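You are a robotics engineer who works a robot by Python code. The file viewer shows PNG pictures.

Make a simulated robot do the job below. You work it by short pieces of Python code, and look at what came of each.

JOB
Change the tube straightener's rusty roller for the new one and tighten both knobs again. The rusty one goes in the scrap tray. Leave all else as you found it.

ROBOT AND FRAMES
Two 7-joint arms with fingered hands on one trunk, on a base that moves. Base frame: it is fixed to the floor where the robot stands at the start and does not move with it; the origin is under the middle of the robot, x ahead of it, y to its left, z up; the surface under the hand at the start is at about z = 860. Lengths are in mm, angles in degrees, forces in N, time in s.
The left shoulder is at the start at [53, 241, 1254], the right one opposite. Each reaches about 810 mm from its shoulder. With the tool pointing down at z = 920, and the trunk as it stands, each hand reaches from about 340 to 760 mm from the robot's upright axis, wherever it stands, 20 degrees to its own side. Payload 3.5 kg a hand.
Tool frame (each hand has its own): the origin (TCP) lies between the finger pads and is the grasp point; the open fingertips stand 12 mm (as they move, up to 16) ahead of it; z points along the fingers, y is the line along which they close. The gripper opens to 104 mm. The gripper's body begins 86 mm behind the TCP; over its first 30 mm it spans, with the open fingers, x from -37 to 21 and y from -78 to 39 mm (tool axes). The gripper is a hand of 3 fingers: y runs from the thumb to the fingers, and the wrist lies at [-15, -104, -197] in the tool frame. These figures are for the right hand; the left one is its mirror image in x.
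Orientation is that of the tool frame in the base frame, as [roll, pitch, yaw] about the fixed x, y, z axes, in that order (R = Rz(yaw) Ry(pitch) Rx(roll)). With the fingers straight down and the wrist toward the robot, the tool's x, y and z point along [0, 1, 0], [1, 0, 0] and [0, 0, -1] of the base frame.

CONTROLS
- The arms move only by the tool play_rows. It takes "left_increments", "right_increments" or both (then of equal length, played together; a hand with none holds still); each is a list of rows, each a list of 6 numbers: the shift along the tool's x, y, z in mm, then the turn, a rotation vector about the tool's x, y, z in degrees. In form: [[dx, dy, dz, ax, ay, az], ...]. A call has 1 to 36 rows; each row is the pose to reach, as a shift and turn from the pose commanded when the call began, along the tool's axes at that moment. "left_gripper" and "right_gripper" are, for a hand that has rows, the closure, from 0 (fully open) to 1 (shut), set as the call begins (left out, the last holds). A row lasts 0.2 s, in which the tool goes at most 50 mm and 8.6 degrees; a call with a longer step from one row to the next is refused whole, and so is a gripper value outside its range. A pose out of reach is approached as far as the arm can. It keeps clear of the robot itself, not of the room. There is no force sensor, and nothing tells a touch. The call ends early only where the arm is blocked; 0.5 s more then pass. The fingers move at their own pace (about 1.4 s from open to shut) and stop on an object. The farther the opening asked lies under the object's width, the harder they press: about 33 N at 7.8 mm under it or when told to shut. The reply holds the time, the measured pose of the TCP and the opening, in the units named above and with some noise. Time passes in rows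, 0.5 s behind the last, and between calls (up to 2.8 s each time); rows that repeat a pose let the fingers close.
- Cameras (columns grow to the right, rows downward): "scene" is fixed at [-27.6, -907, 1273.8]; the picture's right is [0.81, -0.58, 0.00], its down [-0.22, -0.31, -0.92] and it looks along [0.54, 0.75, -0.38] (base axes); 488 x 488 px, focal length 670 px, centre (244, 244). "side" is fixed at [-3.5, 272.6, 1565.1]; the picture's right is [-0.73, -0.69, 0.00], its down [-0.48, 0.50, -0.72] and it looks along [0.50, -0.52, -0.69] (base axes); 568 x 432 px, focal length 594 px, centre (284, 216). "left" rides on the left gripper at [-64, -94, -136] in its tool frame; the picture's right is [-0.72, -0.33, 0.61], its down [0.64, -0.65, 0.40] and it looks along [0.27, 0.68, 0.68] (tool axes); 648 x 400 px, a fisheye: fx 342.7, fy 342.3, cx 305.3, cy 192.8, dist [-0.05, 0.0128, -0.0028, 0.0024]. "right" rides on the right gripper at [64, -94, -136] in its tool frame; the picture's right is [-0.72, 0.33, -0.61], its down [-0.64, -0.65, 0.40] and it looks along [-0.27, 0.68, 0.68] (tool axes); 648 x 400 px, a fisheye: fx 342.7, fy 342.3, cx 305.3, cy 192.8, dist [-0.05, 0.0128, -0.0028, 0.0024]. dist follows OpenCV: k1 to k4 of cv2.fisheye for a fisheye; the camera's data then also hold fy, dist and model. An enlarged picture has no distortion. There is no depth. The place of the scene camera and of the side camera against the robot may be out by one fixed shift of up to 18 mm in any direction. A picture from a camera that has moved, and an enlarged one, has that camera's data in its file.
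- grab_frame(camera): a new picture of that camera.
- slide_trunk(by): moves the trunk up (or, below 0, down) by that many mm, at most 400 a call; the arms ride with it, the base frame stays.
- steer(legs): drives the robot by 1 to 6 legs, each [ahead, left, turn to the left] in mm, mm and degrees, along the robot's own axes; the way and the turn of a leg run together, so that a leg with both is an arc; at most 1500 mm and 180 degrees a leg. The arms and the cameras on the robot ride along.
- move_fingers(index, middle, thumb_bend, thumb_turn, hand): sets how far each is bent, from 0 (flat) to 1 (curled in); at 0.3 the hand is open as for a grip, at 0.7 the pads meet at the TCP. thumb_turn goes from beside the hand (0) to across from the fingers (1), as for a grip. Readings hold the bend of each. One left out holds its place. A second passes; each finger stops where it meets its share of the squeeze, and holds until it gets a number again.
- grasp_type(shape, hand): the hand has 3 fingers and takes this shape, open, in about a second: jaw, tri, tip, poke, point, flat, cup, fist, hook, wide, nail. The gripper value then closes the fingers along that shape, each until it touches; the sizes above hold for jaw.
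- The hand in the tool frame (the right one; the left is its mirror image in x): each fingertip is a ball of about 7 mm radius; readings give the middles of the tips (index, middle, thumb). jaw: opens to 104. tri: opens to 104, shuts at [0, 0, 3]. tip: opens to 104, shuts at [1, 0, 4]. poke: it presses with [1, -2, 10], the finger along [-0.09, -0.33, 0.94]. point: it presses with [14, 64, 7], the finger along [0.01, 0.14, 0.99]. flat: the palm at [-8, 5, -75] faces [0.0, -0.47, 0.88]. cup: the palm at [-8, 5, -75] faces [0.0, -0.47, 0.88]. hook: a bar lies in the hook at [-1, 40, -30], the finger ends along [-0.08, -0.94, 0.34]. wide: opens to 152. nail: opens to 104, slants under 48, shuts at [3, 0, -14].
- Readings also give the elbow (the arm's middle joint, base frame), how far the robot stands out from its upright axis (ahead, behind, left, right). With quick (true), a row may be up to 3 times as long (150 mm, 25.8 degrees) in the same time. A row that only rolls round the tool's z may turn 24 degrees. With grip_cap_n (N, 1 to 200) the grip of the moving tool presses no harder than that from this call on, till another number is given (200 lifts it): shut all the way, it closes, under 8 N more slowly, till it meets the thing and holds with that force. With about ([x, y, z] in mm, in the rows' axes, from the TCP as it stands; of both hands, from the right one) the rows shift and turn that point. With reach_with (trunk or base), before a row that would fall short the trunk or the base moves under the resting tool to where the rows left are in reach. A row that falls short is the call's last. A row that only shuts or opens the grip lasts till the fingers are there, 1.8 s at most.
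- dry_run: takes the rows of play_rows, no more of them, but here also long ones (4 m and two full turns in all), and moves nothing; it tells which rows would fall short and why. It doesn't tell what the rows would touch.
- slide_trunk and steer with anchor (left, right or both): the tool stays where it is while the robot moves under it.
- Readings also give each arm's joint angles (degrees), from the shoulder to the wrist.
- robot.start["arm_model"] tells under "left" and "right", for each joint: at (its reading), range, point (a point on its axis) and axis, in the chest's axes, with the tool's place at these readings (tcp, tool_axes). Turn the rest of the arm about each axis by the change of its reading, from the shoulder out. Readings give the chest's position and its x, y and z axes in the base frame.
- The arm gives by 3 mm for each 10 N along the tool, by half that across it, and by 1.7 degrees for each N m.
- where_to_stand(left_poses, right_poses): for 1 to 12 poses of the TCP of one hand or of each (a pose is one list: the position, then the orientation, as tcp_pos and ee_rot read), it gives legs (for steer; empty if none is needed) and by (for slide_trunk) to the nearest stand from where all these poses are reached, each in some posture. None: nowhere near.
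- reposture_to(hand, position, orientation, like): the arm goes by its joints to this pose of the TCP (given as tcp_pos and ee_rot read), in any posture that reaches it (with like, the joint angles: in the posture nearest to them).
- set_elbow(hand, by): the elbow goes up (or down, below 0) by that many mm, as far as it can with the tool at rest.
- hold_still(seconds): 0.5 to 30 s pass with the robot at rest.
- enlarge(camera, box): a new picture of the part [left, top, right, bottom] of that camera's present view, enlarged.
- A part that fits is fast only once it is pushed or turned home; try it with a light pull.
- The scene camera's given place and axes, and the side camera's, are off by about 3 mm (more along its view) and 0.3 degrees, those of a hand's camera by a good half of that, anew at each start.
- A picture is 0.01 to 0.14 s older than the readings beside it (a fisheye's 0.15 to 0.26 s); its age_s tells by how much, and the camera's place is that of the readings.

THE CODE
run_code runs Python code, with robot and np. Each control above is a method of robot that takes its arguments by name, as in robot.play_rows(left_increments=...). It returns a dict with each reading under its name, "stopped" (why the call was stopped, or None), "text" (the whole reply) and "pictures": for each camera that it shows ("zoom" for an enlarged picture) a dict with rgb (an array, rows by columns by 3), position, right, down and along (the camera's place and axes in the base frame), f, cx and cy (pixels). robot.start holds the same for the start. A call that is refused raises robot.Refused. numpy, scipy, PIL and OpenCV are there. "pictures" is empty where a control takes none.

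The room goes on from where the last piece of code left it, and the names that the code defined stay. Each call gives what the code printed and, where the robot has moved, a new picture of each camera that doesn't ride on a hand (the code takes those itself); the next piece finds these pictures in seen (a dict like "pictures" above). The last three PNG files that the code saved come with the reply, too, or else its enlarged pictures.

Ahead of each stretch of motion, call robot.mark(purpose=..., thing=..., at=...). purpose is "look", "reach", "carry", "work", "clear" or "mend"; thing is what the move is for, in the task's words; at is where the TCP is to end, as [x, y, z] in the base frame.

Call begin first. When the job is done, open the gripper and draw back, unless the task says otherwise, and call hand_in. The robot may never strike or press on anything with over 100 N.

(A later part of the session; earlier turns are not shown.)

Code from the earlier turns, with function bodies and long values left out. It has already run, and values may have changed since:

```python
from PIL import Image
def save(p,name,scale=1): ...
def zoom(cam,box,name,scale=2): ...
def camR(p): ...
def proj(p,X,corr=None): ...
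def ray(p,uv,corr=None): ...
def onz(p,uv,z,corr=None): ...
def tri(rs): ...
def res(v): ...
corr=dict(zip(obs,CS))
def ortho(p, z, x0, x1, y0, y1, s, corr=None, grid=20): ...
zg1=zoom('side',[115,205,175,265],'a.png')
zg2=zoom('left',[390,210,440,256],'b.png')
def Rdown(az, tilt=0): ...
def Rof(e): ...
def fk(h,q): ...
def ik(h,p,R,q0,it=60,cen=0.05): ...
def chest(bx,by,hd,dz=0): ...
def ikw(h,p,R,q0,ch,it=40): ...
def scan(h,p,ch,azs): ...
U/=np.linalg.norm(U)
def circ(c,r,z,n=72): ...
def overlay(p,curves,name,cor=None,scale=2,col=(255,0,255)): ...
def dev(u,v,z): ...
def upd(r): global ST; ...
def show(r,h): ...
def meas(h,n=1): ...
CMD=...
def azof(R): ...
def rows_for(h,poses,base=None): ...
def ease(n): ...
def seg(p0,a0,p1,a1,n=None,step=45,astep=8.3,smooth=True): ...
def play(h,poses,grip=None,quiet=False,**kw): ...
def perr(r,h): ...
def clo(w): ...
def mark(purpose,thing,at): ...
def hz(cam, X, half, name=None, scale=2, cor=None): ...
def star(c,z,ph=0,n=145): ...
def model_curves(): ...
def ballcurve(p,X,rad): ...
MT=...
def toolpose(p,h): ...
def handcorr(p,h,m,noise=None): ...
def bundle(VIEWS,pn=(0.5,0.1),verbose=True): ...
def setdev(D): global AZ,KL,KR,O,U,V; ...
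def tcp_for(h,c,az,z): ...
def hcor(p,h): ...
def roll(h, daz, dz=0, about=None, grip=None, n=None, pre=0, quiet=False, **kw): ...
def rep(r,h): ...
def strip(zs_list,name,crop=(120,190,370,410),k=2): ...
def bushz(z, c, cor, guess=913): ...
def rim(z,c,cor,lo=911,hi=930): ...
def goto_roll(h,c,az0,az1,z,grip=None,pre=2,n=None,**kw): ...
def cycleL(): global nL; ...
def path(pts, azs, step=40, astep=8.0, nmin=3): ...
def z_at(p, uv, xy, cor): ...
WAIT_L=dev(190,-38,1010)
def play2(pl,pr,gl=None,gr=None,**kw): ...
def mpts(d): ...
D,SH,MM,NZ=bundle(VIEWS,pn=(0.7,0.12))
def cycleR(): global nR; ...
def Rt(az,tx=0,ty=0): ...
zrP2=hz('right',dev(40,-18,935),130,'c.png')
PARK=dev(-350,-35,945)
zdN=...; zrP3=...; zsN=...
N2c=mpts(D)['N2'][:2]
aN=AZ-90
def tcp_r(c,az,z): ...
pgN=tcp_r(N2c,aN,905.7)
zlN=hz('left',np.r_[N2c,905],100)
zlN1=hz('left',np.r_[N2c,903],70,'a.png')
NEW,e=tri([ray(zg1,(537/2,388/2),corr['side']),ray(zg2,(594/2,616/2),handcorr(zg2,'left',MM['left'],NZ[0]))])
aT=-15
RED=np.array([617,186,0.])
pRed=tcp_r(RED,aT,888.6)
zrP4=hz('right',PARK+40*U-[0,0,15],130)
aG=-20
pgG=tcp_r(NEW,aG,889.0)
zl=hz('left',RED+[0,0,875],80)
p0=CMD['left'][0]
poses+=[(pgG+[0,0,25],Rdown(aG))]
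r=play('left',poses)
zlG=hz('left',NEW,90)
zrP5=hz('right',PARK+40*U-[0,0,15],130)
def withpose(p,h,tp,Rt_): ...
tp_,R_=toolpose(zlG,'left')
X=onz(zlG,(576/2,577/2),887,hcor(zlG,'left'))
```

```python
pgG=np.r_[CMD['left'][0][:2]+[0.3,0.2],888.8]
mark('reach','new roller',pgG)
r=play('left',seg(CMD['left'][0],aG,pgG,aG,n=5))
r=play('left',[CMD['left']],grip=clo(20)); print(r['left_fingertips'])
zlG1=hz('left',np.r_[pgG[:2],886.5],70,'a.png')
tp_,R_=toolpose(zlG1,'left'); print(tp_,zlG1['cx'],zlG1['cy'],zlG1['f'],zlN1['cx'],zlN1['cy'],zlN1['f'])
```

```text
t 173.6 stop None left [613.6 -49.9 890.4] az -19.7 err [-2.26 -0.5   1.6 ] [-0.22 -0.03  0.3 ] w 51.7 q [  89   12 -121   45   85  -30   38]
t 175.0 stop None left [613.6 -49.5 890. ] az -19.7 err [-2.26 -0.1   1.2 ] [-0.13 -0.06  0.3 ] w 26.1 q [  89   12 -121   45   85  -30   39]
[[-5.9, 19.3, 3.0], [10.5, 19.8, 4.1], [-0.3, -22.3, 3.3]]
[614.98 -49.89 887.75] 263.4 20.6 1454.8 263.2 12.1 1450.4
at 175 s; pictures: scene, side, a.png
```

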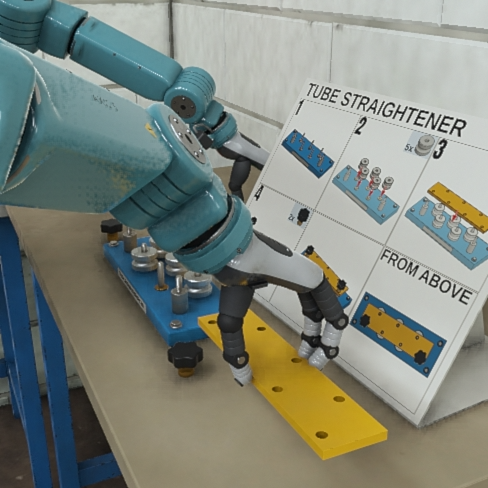

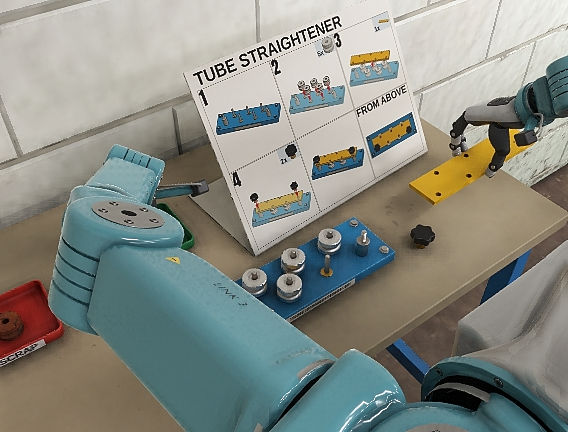

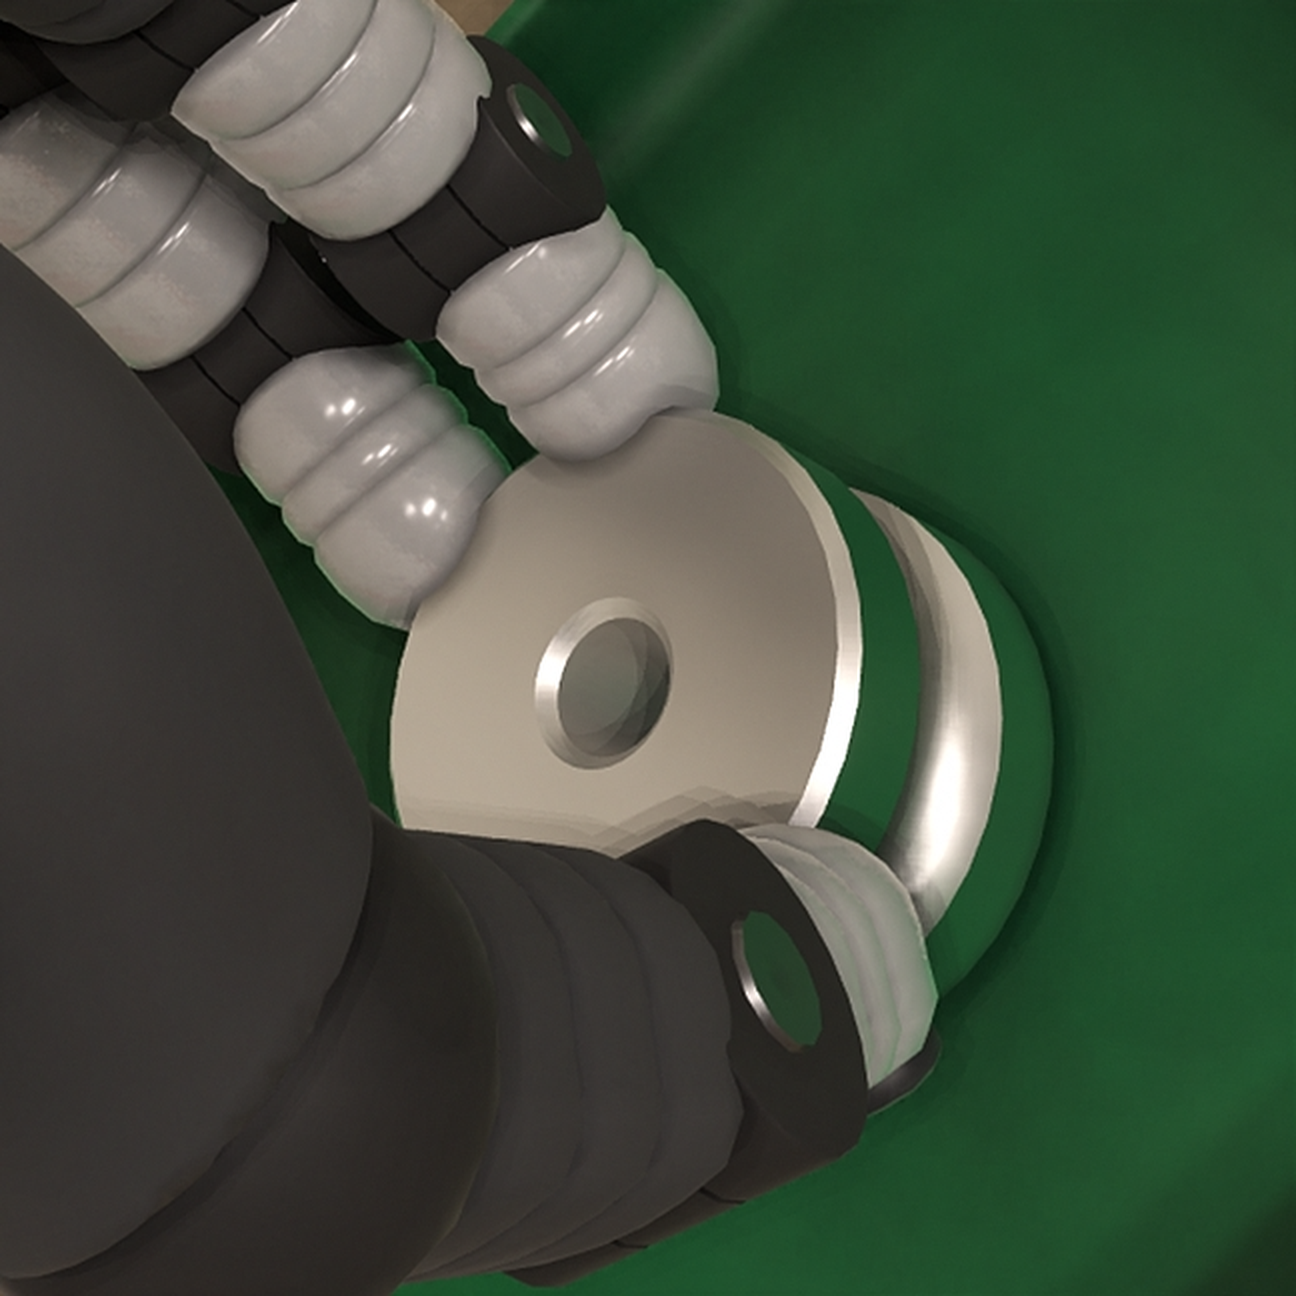

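```python
pgG2=pgG+[0,0,-3.0]+Rdown(aG)@np.array([0.8,0,0])
mark('mend','new roller',pgG2)
r=play('left',[(pgG+(pgG2-pgG)*s,Rdown(aG)) for s in (0.05,0.15,0.6,1.0)],grip=clo(44))
r=play('left',[CMD['left']],grip=clo(20)); print(r['left_fingertips'])
zlG2=hz('left',np.r_[pgG[:2],886],70,'a.png')
print(zlG2['cx'],zlG2['cy'],zlG2['f'])
```

```text
t 177.1 stop None left [614.7 -49.9 886.2] az -19.7 err [-1.44 -1.26  0.4 ] [-0.22 -0.03  0.3 ] w 43.2 q [  88   12 -121   44   85  -30   38]
t 178.3 stop None left [614.9 -49.7 886. ] az -19.7 err [-1.24 -1.06  0.2 ] [-0.22 -0.03  0.3 ] w 25.8 q [  88   12 -121   44   85  -30   38]
[[-7.1, 20.6, 2.4], [12.2, 21.7, 4.0], [-0.6, -19.5, 1.9]]
272.7 20.7 1457.7
at 178 s; pictures: scene, side, a.png
```

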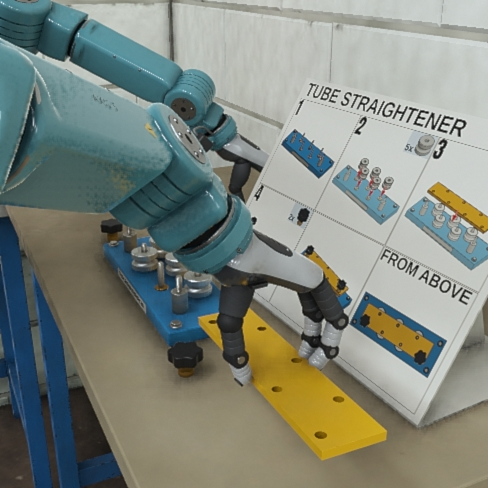

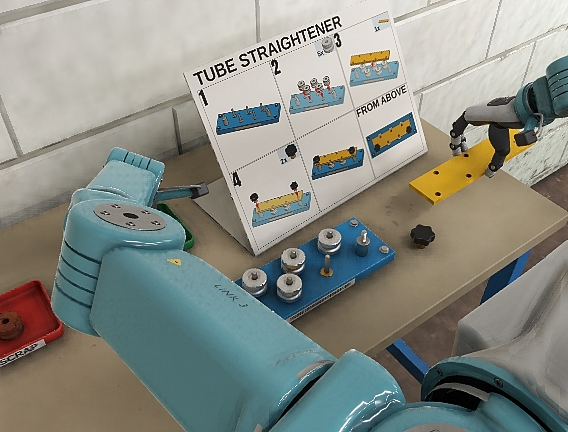

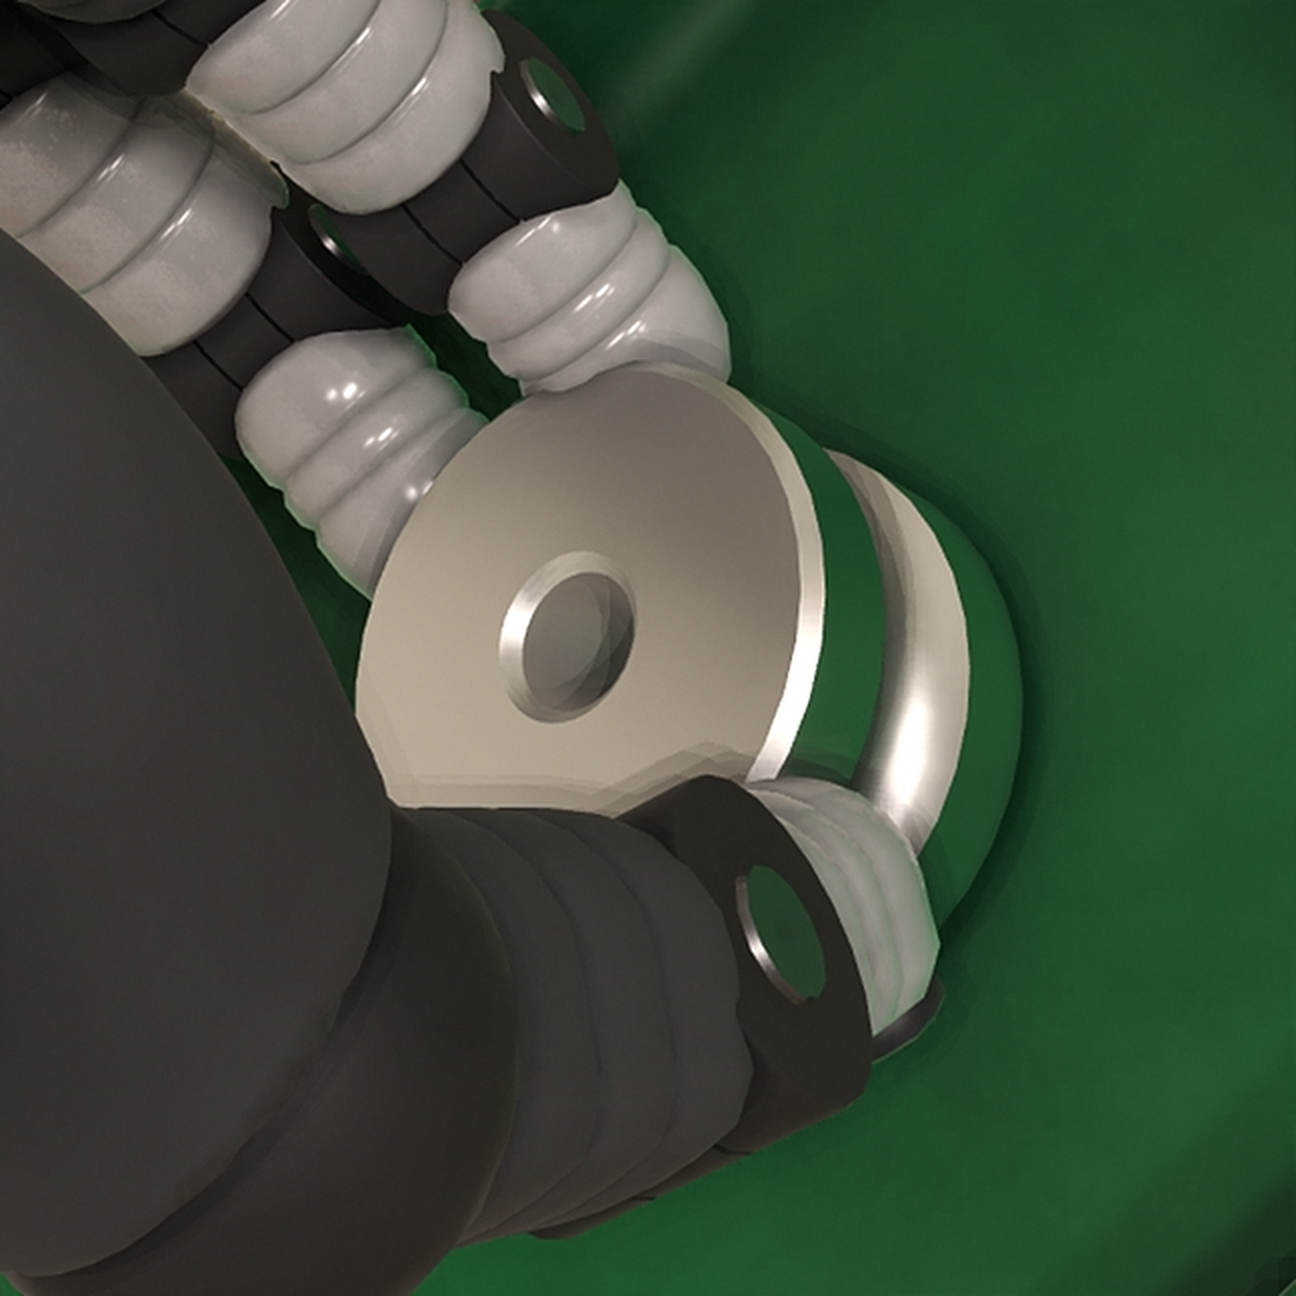

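```python
p0=CMD['left'][0]
hov=pgN+[0,0,40]
poses=path([p0,p0+[0,0,85],[400,-60,980],hov+[0,0,32],hov+[0,0,1]],[aG,aG,-75,aN,aN],step=40)+[(hov+[0,0,0.3],Rdown(aN)),(hov,Rdown(aN))]
def boarddist(X):
    b0=np.array([465.2,-149.4,862]); e=np.array([-0.107,-0.994,0]); up=np.array([0.324,-0.035,0.945])
    d=X-b0; return np.linalg.norm(d-np.clip(d@e,0,420)*e-np.clip(d@up,0,320)*up)
print(len(poses),[min(round(boarddist(p+R@np.array(x))) for p,R in poses) for x in ([0,55,-35],[0,0,25],[-64,-94,-136],[15,-104,-197],[0,40,-90])])
t=robot.dry_run(left_increments=rows_for('left',poses))['text'][:200]; print(t)
if t.startswith('every'):
    mark('carry','new roller',pgN)
    r=play('left',poses); print(r['left_fingertips'])
    rc=[circ(N2c,18,z) for z in (945.7-0.7-1,945.7-0.7-23)]+[circ(N2c,5.3,945)]
    zlN3=hz('left',np.r_[N2c,935],70,'a.png')
    zsN3=hz('scene',np.r_[N2c,915],45); overlay(zsN3,rc,'b.png',corr['scene'])
    zdN3=hz('side',np.r_[N2c,920],40); overlay(zdN3,rc,'c.png',corr['side'])
```

```text
19 [54, 97, 80, 159, 73]
every row is in reach
left fingertips at the last pose, as now bent (base frame): [[341.0, -209.0, 943.0], [359.0, -214.0, 942.0], [354.0, -171.0, 944.0]]
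t 182.5 stop None left [ 351.4 -189.3  945.3] az -100.3 err [-0.31  1.15 -0.4 ] [0.05 0.3  0.29] w 25.4 q [  91   18 -106   87  106  -39  -31]
[[-7.1, 20.3, 3.2], [12.2, 21.7, 4.0], [-0.1, -19.8, 2.6]]
at 183 s; pictures: scene, side, a.png, b.png, c.png
```

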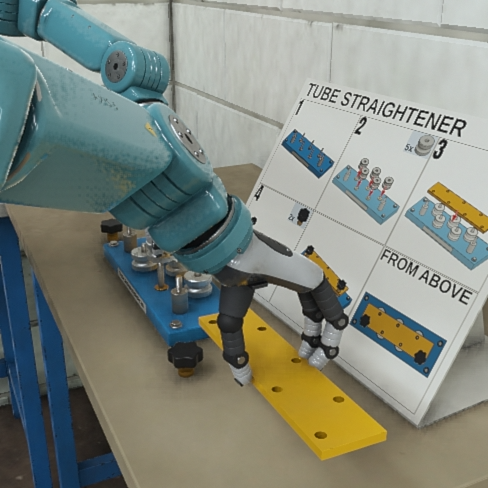

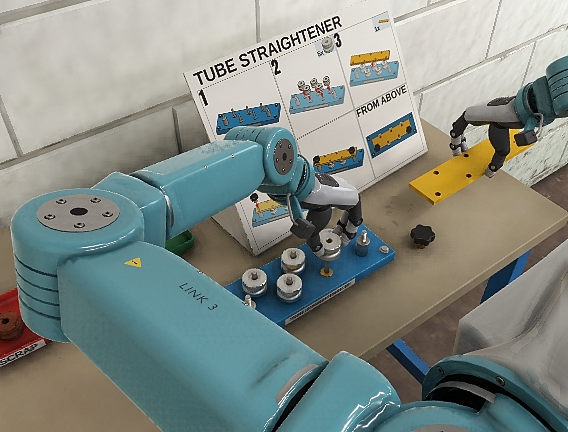

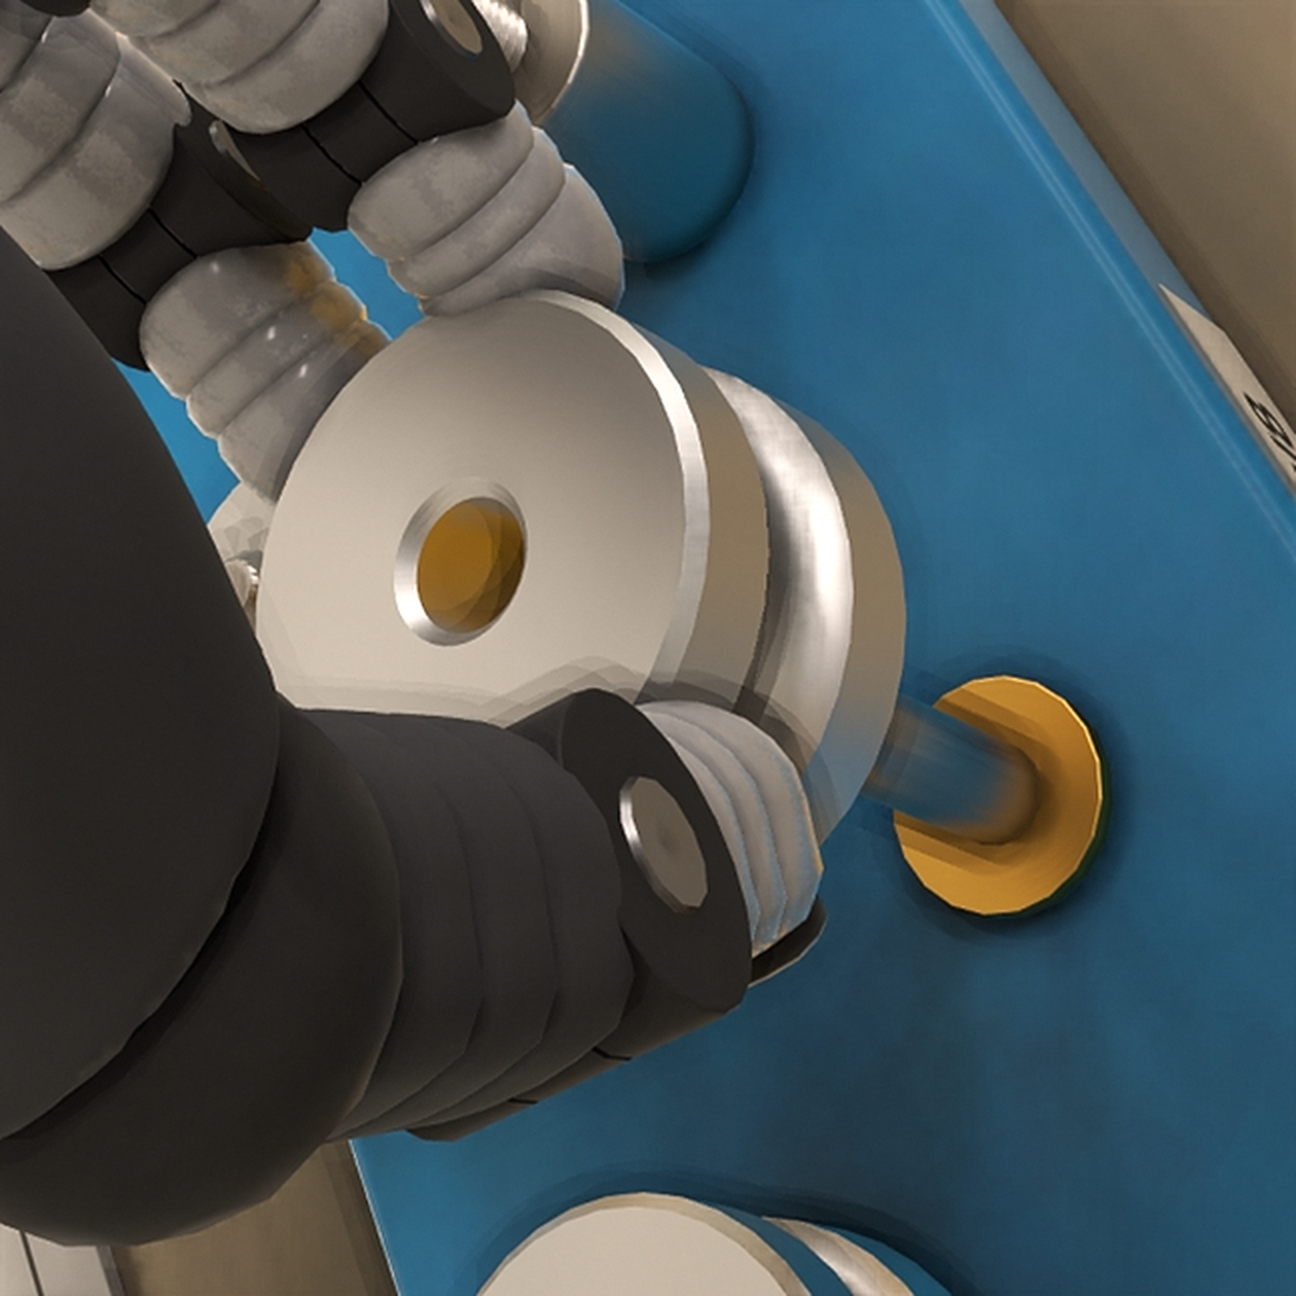

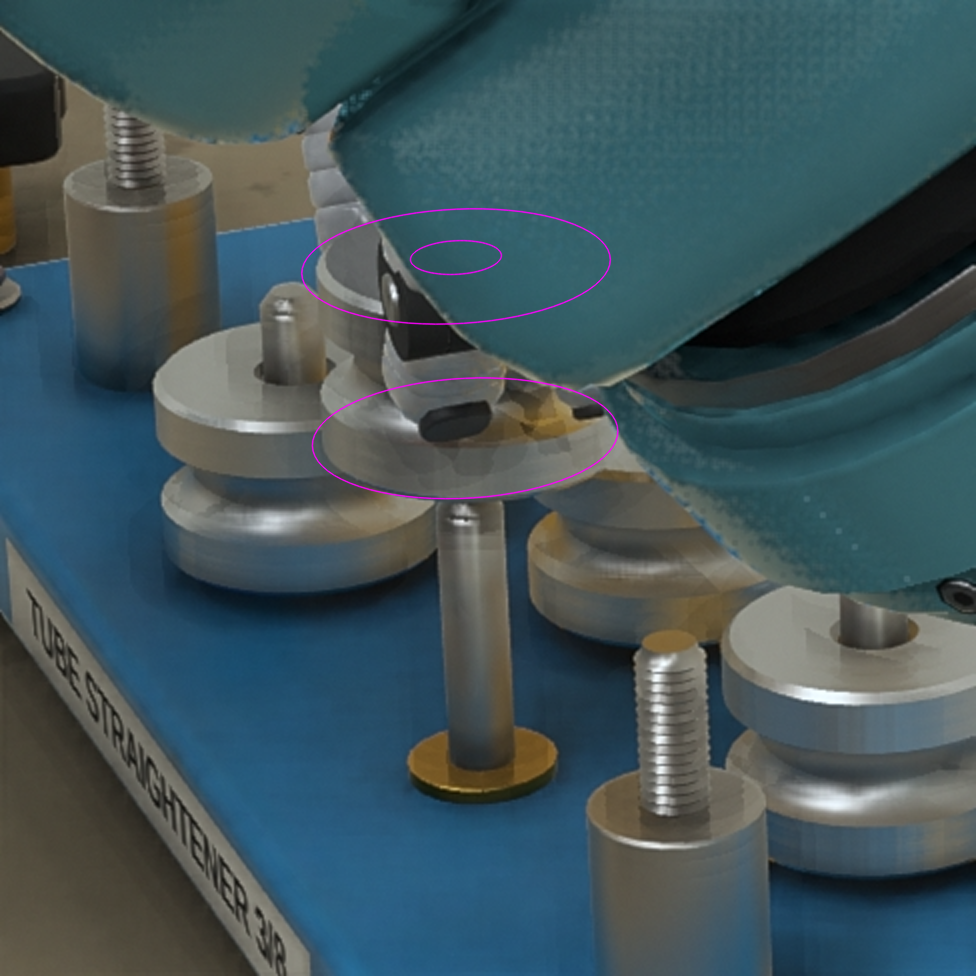

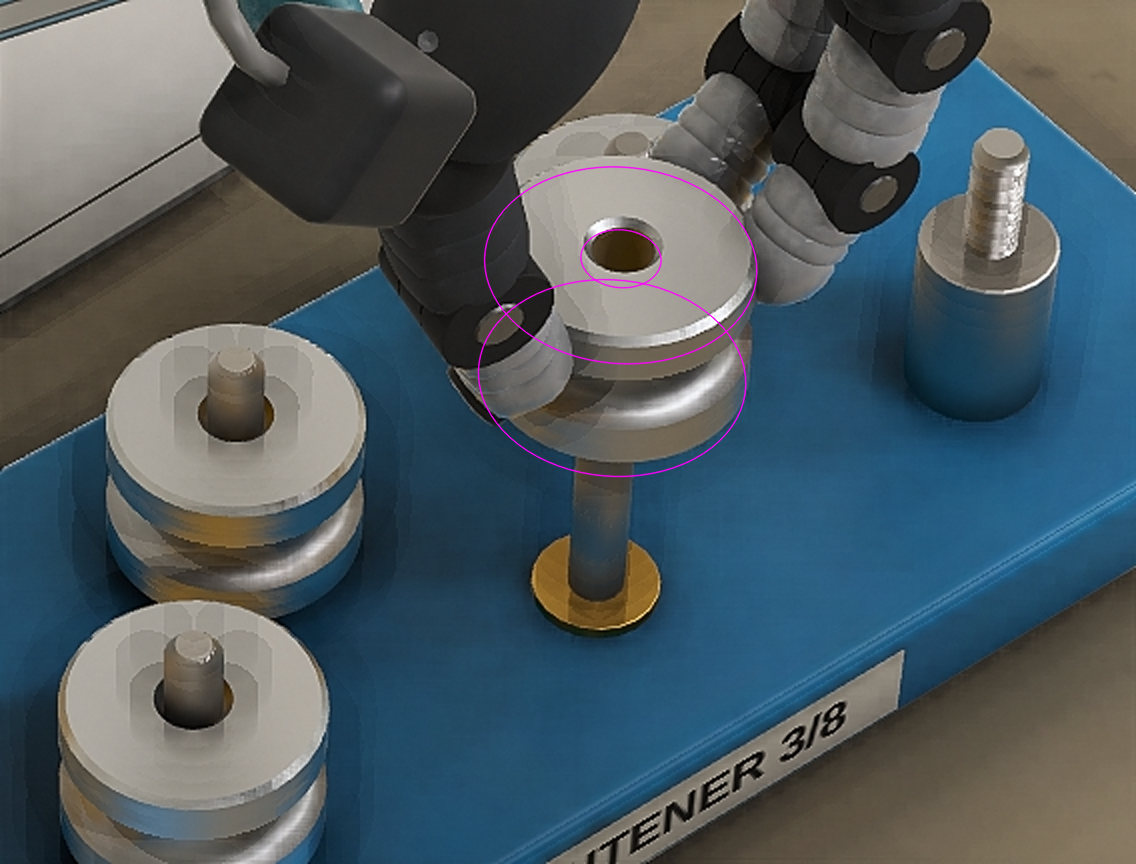

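```python
c1=hov+np.array([-0.55,1.4,0])
poses=[(hov+(c1-hov)*s+[0,0,-dz],Rdown(aN)) for s,dz in ((0.6,0.7),(1,2),(1,4),(1,6.5),(1,9),(1,12),(1,15),(1,17))]
r=play('left',poses); print(r['left_fingertips'])
rc=[circ(N2c,18,z) for z in (929-1,929-23)]+[circ(N2c,5.3,929)]
zlN4=hz('left',np.r_[N2c,918],70,'a.png')
zsN4=hz('scene',np.r_[N2c,915],45); overlay(zsN4,rc,'b.png',corr['scene'])
zdN4=hz('side',np.r_[N2c,920],40); overlay(zdN4,rc,'c.png',corr['side'])
```

```text
t 184.6 stop None left [ 349.3 -188.6  928.5] az -100.3 err [-1.86  0.45 -0.2 ] [0.05 0.3  0.29] w 25.7 q [  90   17 -107   86  106  -37  -32]
[[-5.9, 19.0, 2.9], [12.2, 20.6, 4.0], [-1.0, -21.5, 2.2]]
at 185 s; pictures: scene, side, a.png, b.png, c.png
```

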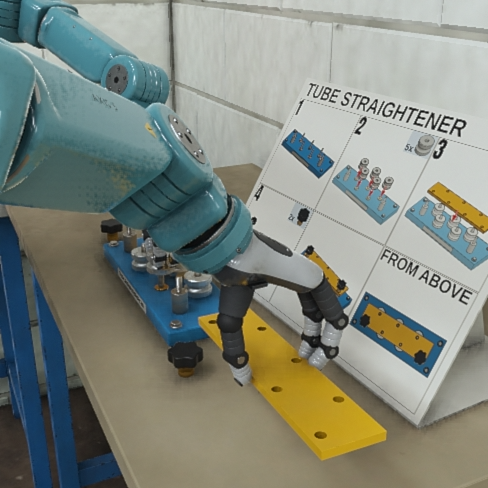

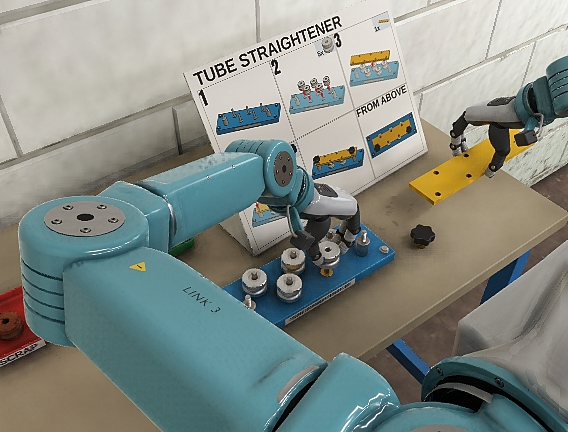

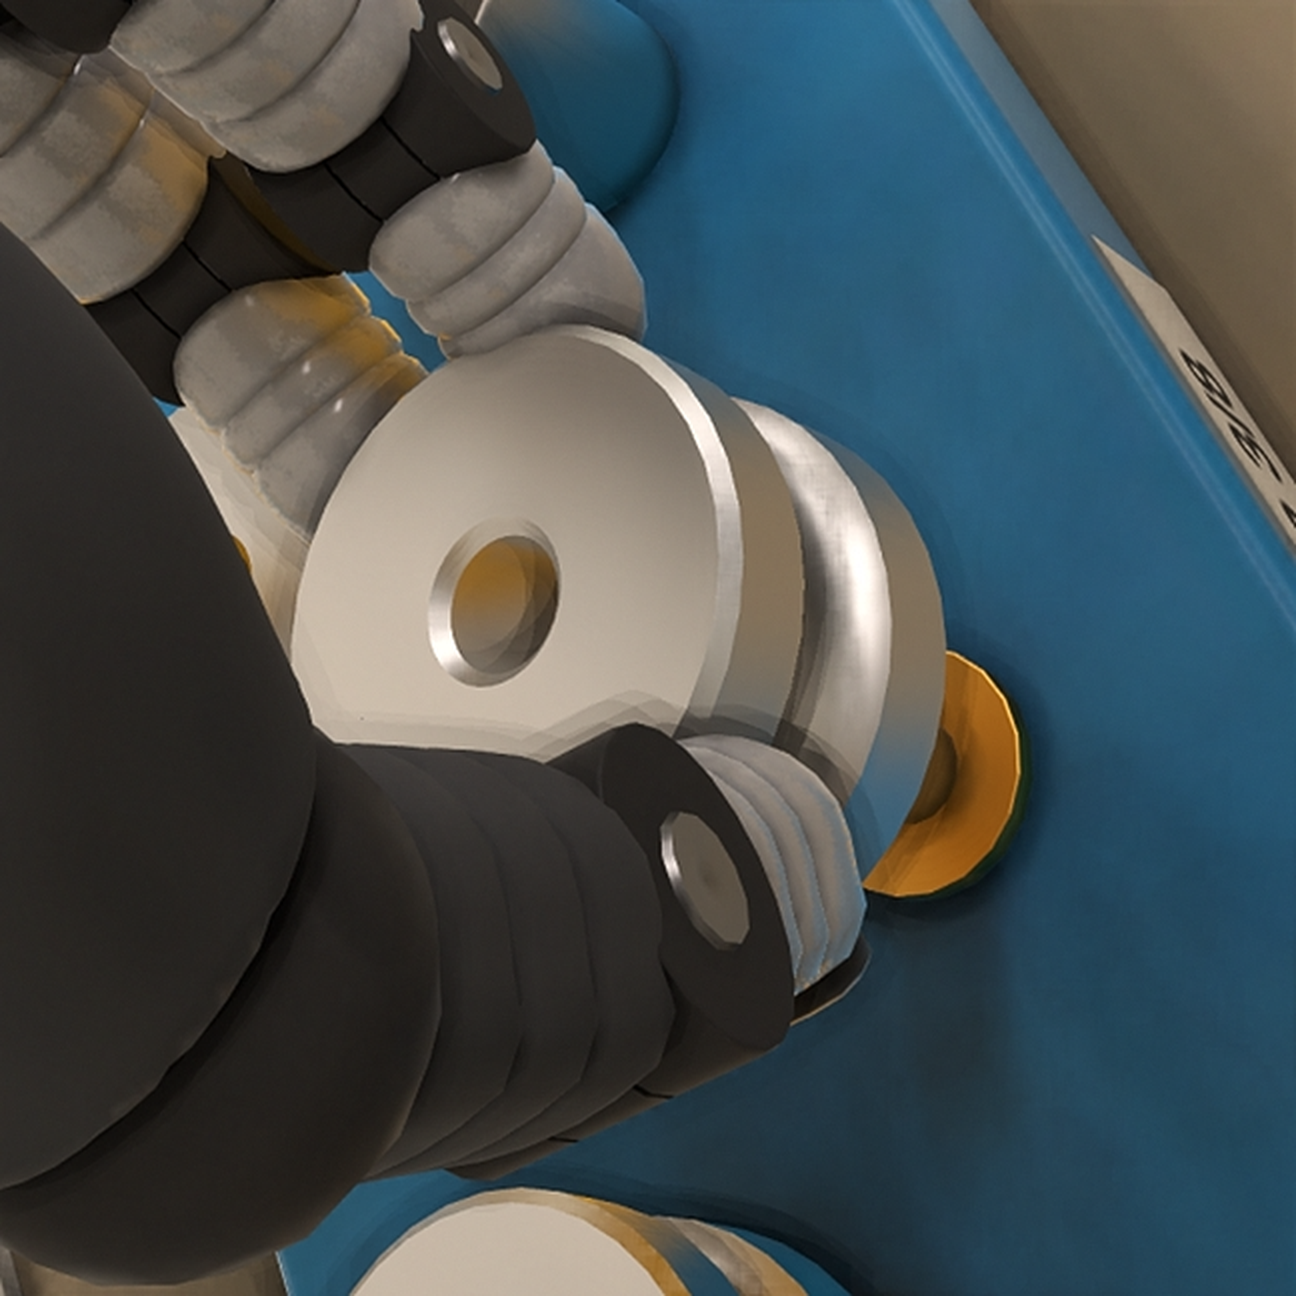

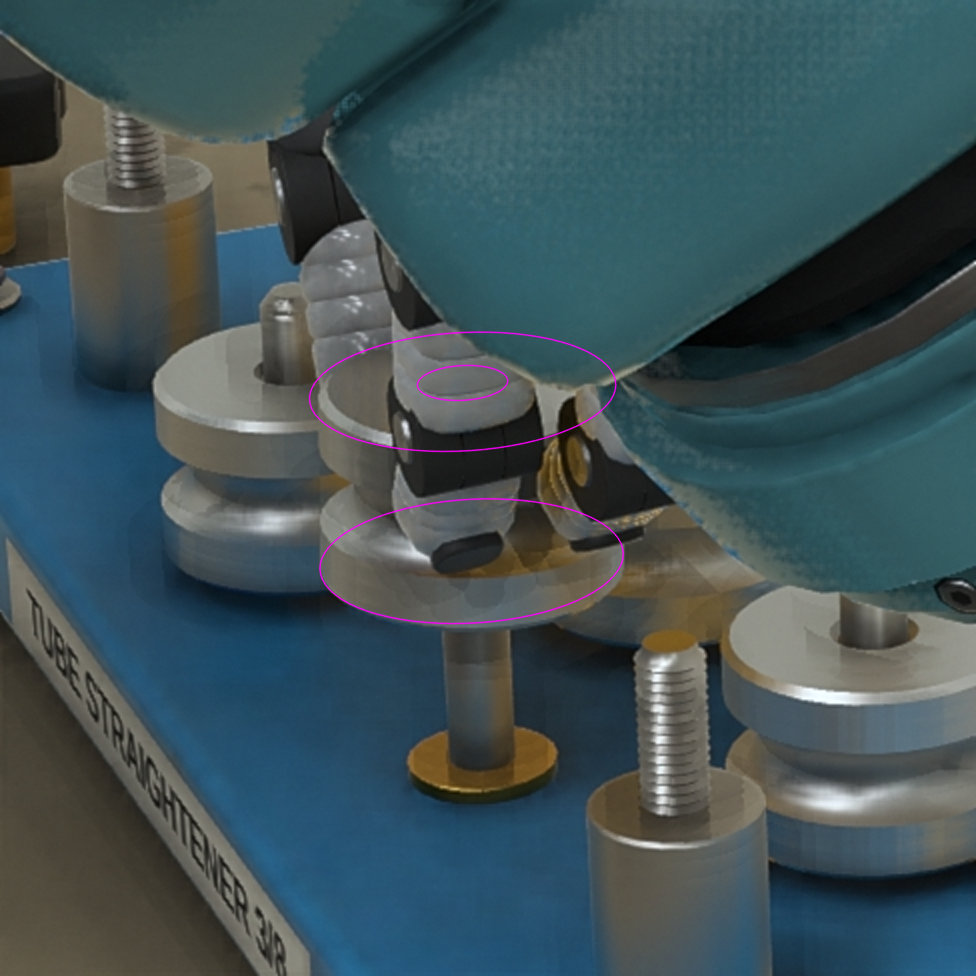

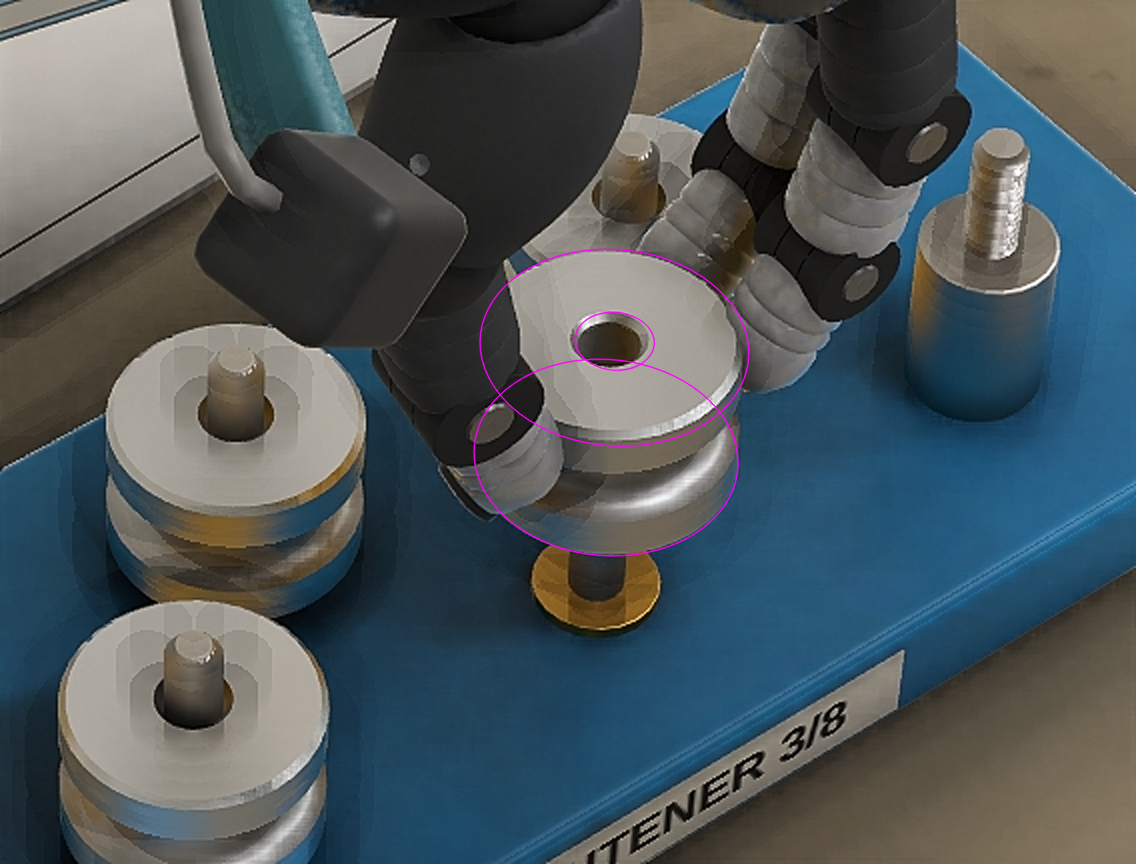

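```python
p0=CMD['left'][0]; p1=np.r_[p0[:2]+[0.1,-0.2],902.8]
r=play('left',seg(p0,aN,p1,aN,n=7)); print(r['left_fingertips'])
zs_a=hz('scene',np.r_[N2c,900],45); zl_a=hz('left',np.r_[N2c,903],70,'a.png')
rc=[circ(N2c,18,z) for z in (902.5,880.5)]
overlay(zs_a,rc,'b.png',corr['scene'])
zd_a=hz('side',np.r_[N2c,900],40); overlay(zd_a,rc,'c.png',corr['side'])
```

```text
t 186.3 stop None left [ 349.1 -188.7  903.8] az -100.3 err [-2.16  0.55  1.  ] [0.05 0.3  0.29] w 25.7 q [  87   16 -107   84  105  -36  -34]
[[-6.4, 20.0, 2.3], [11.2, 20.7, 4.0], [-1.0, -21.5, 2.2]]
at 186 s; pictures: scene, side, a.png, b.png, c.png
```

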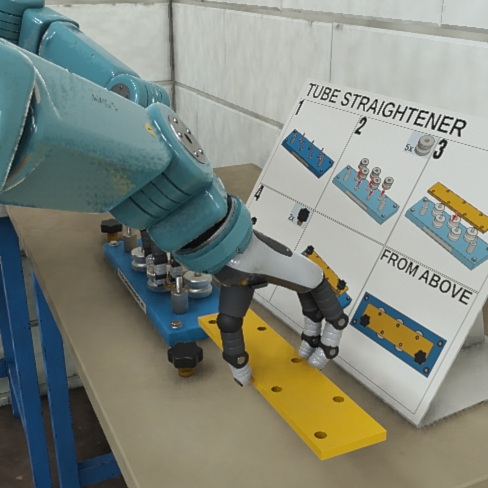

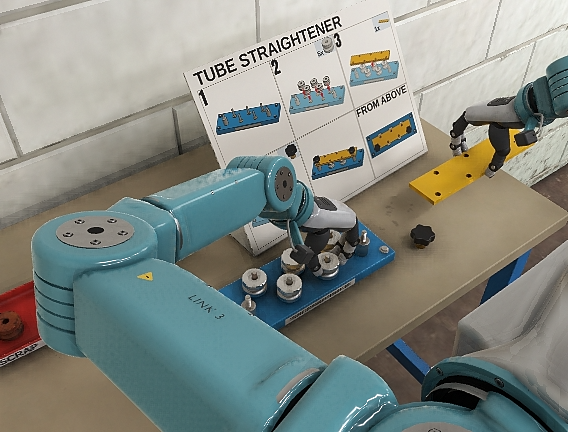

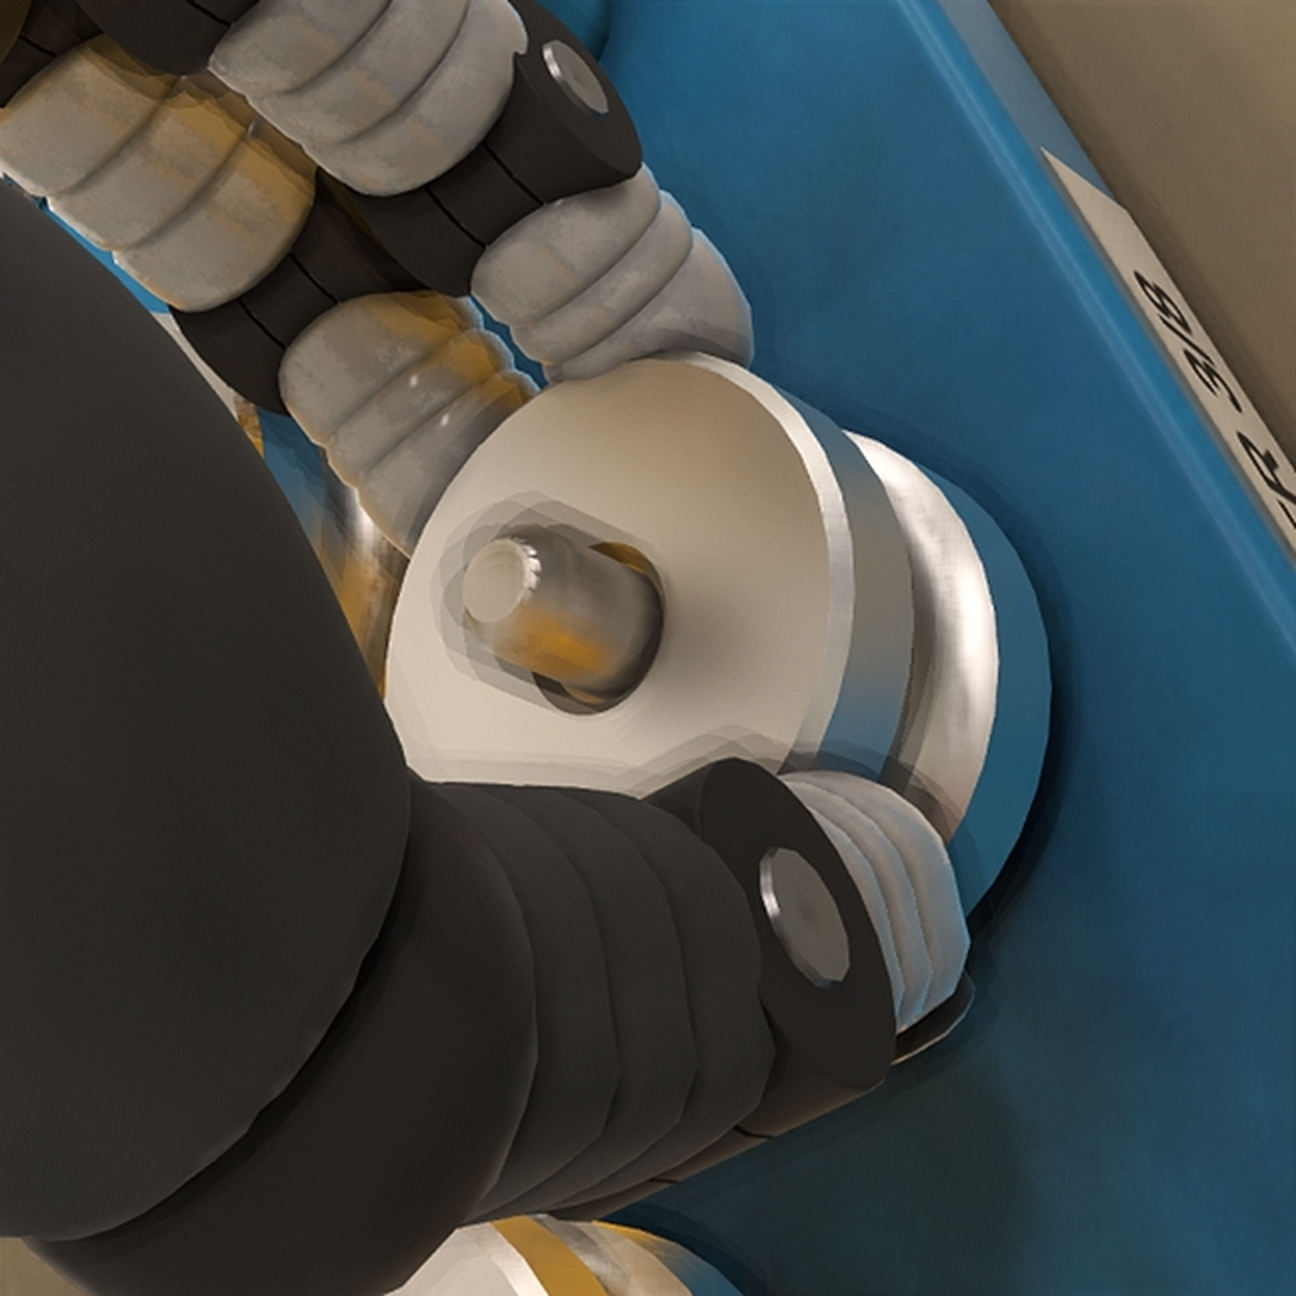

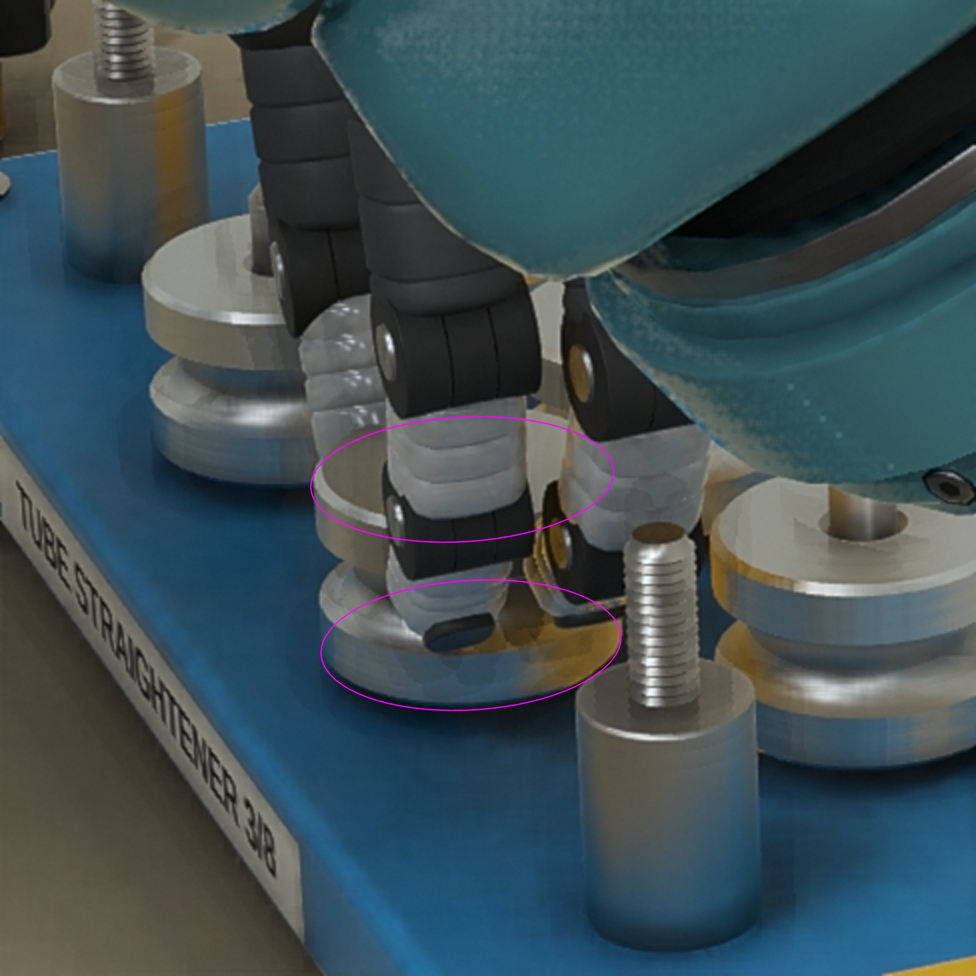

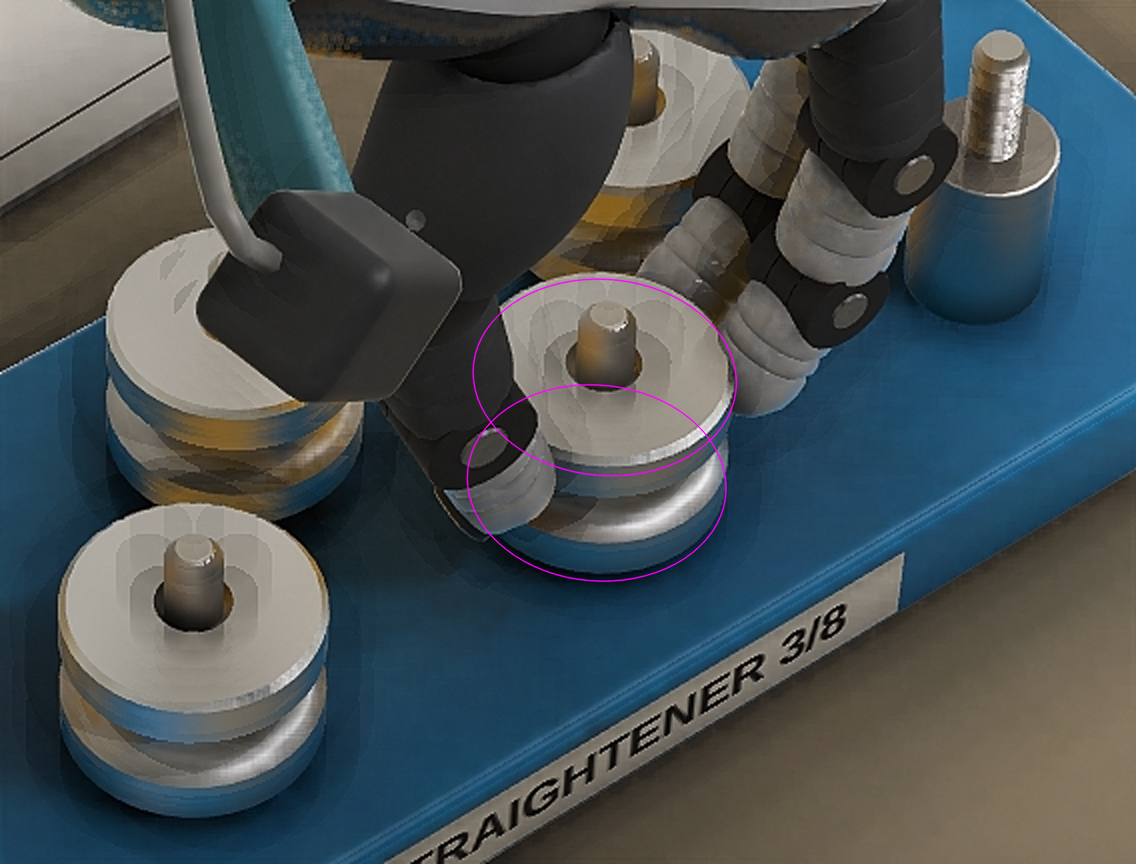

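```python
p0=CMD['left'][0]
mark('clear','new roller',WAIT_L)
poses=[(p0-[0,0,d],Rdown(aN)) for d in (0.7,0.8,0.6)]+path([p0-[0,0,0.6],p0+[0,0,75],WAIT_L],[aN]*3,step=40)
r=play('left',poses,grip=clo(52))
zs_a=hz('scene',dev(-35,-38,900),45); zd_a=hz('side',dev(-35,-38,900),40)
Image.fromarray(np.hstack([zsN['rgb'],zs_a['rgb']]).astype(np.uint8)).resize((1464,732),Image.LANCZOS).save('a.png')
Image.fromarray(np.hstack([zdN['rgb'],zd_a['rgb']]).astype(np.uint8)).save('b.png')
zrP6=hz('right',PARK+40*U-[0,0,15],130,'c.png'); print(zrP6['cx'],zrP6['cy'],zrP6['f'],zrP2['cx'],zrP2['cy'],zrP2['f'])
```

```text
t 190.4 stop None left [ 391.9   30.3 1012.5] az -100.3 err [-1.95 -0.7   2.5 ] [-0.06  0.21  0.29] w 52.2 q [  98   54 -101  100  120  -56  -56]
556.2 246.1 658.7 544.0 246.3 665.3
at 190 s; pictures: scene, side, a.png, b.png, c.png
```

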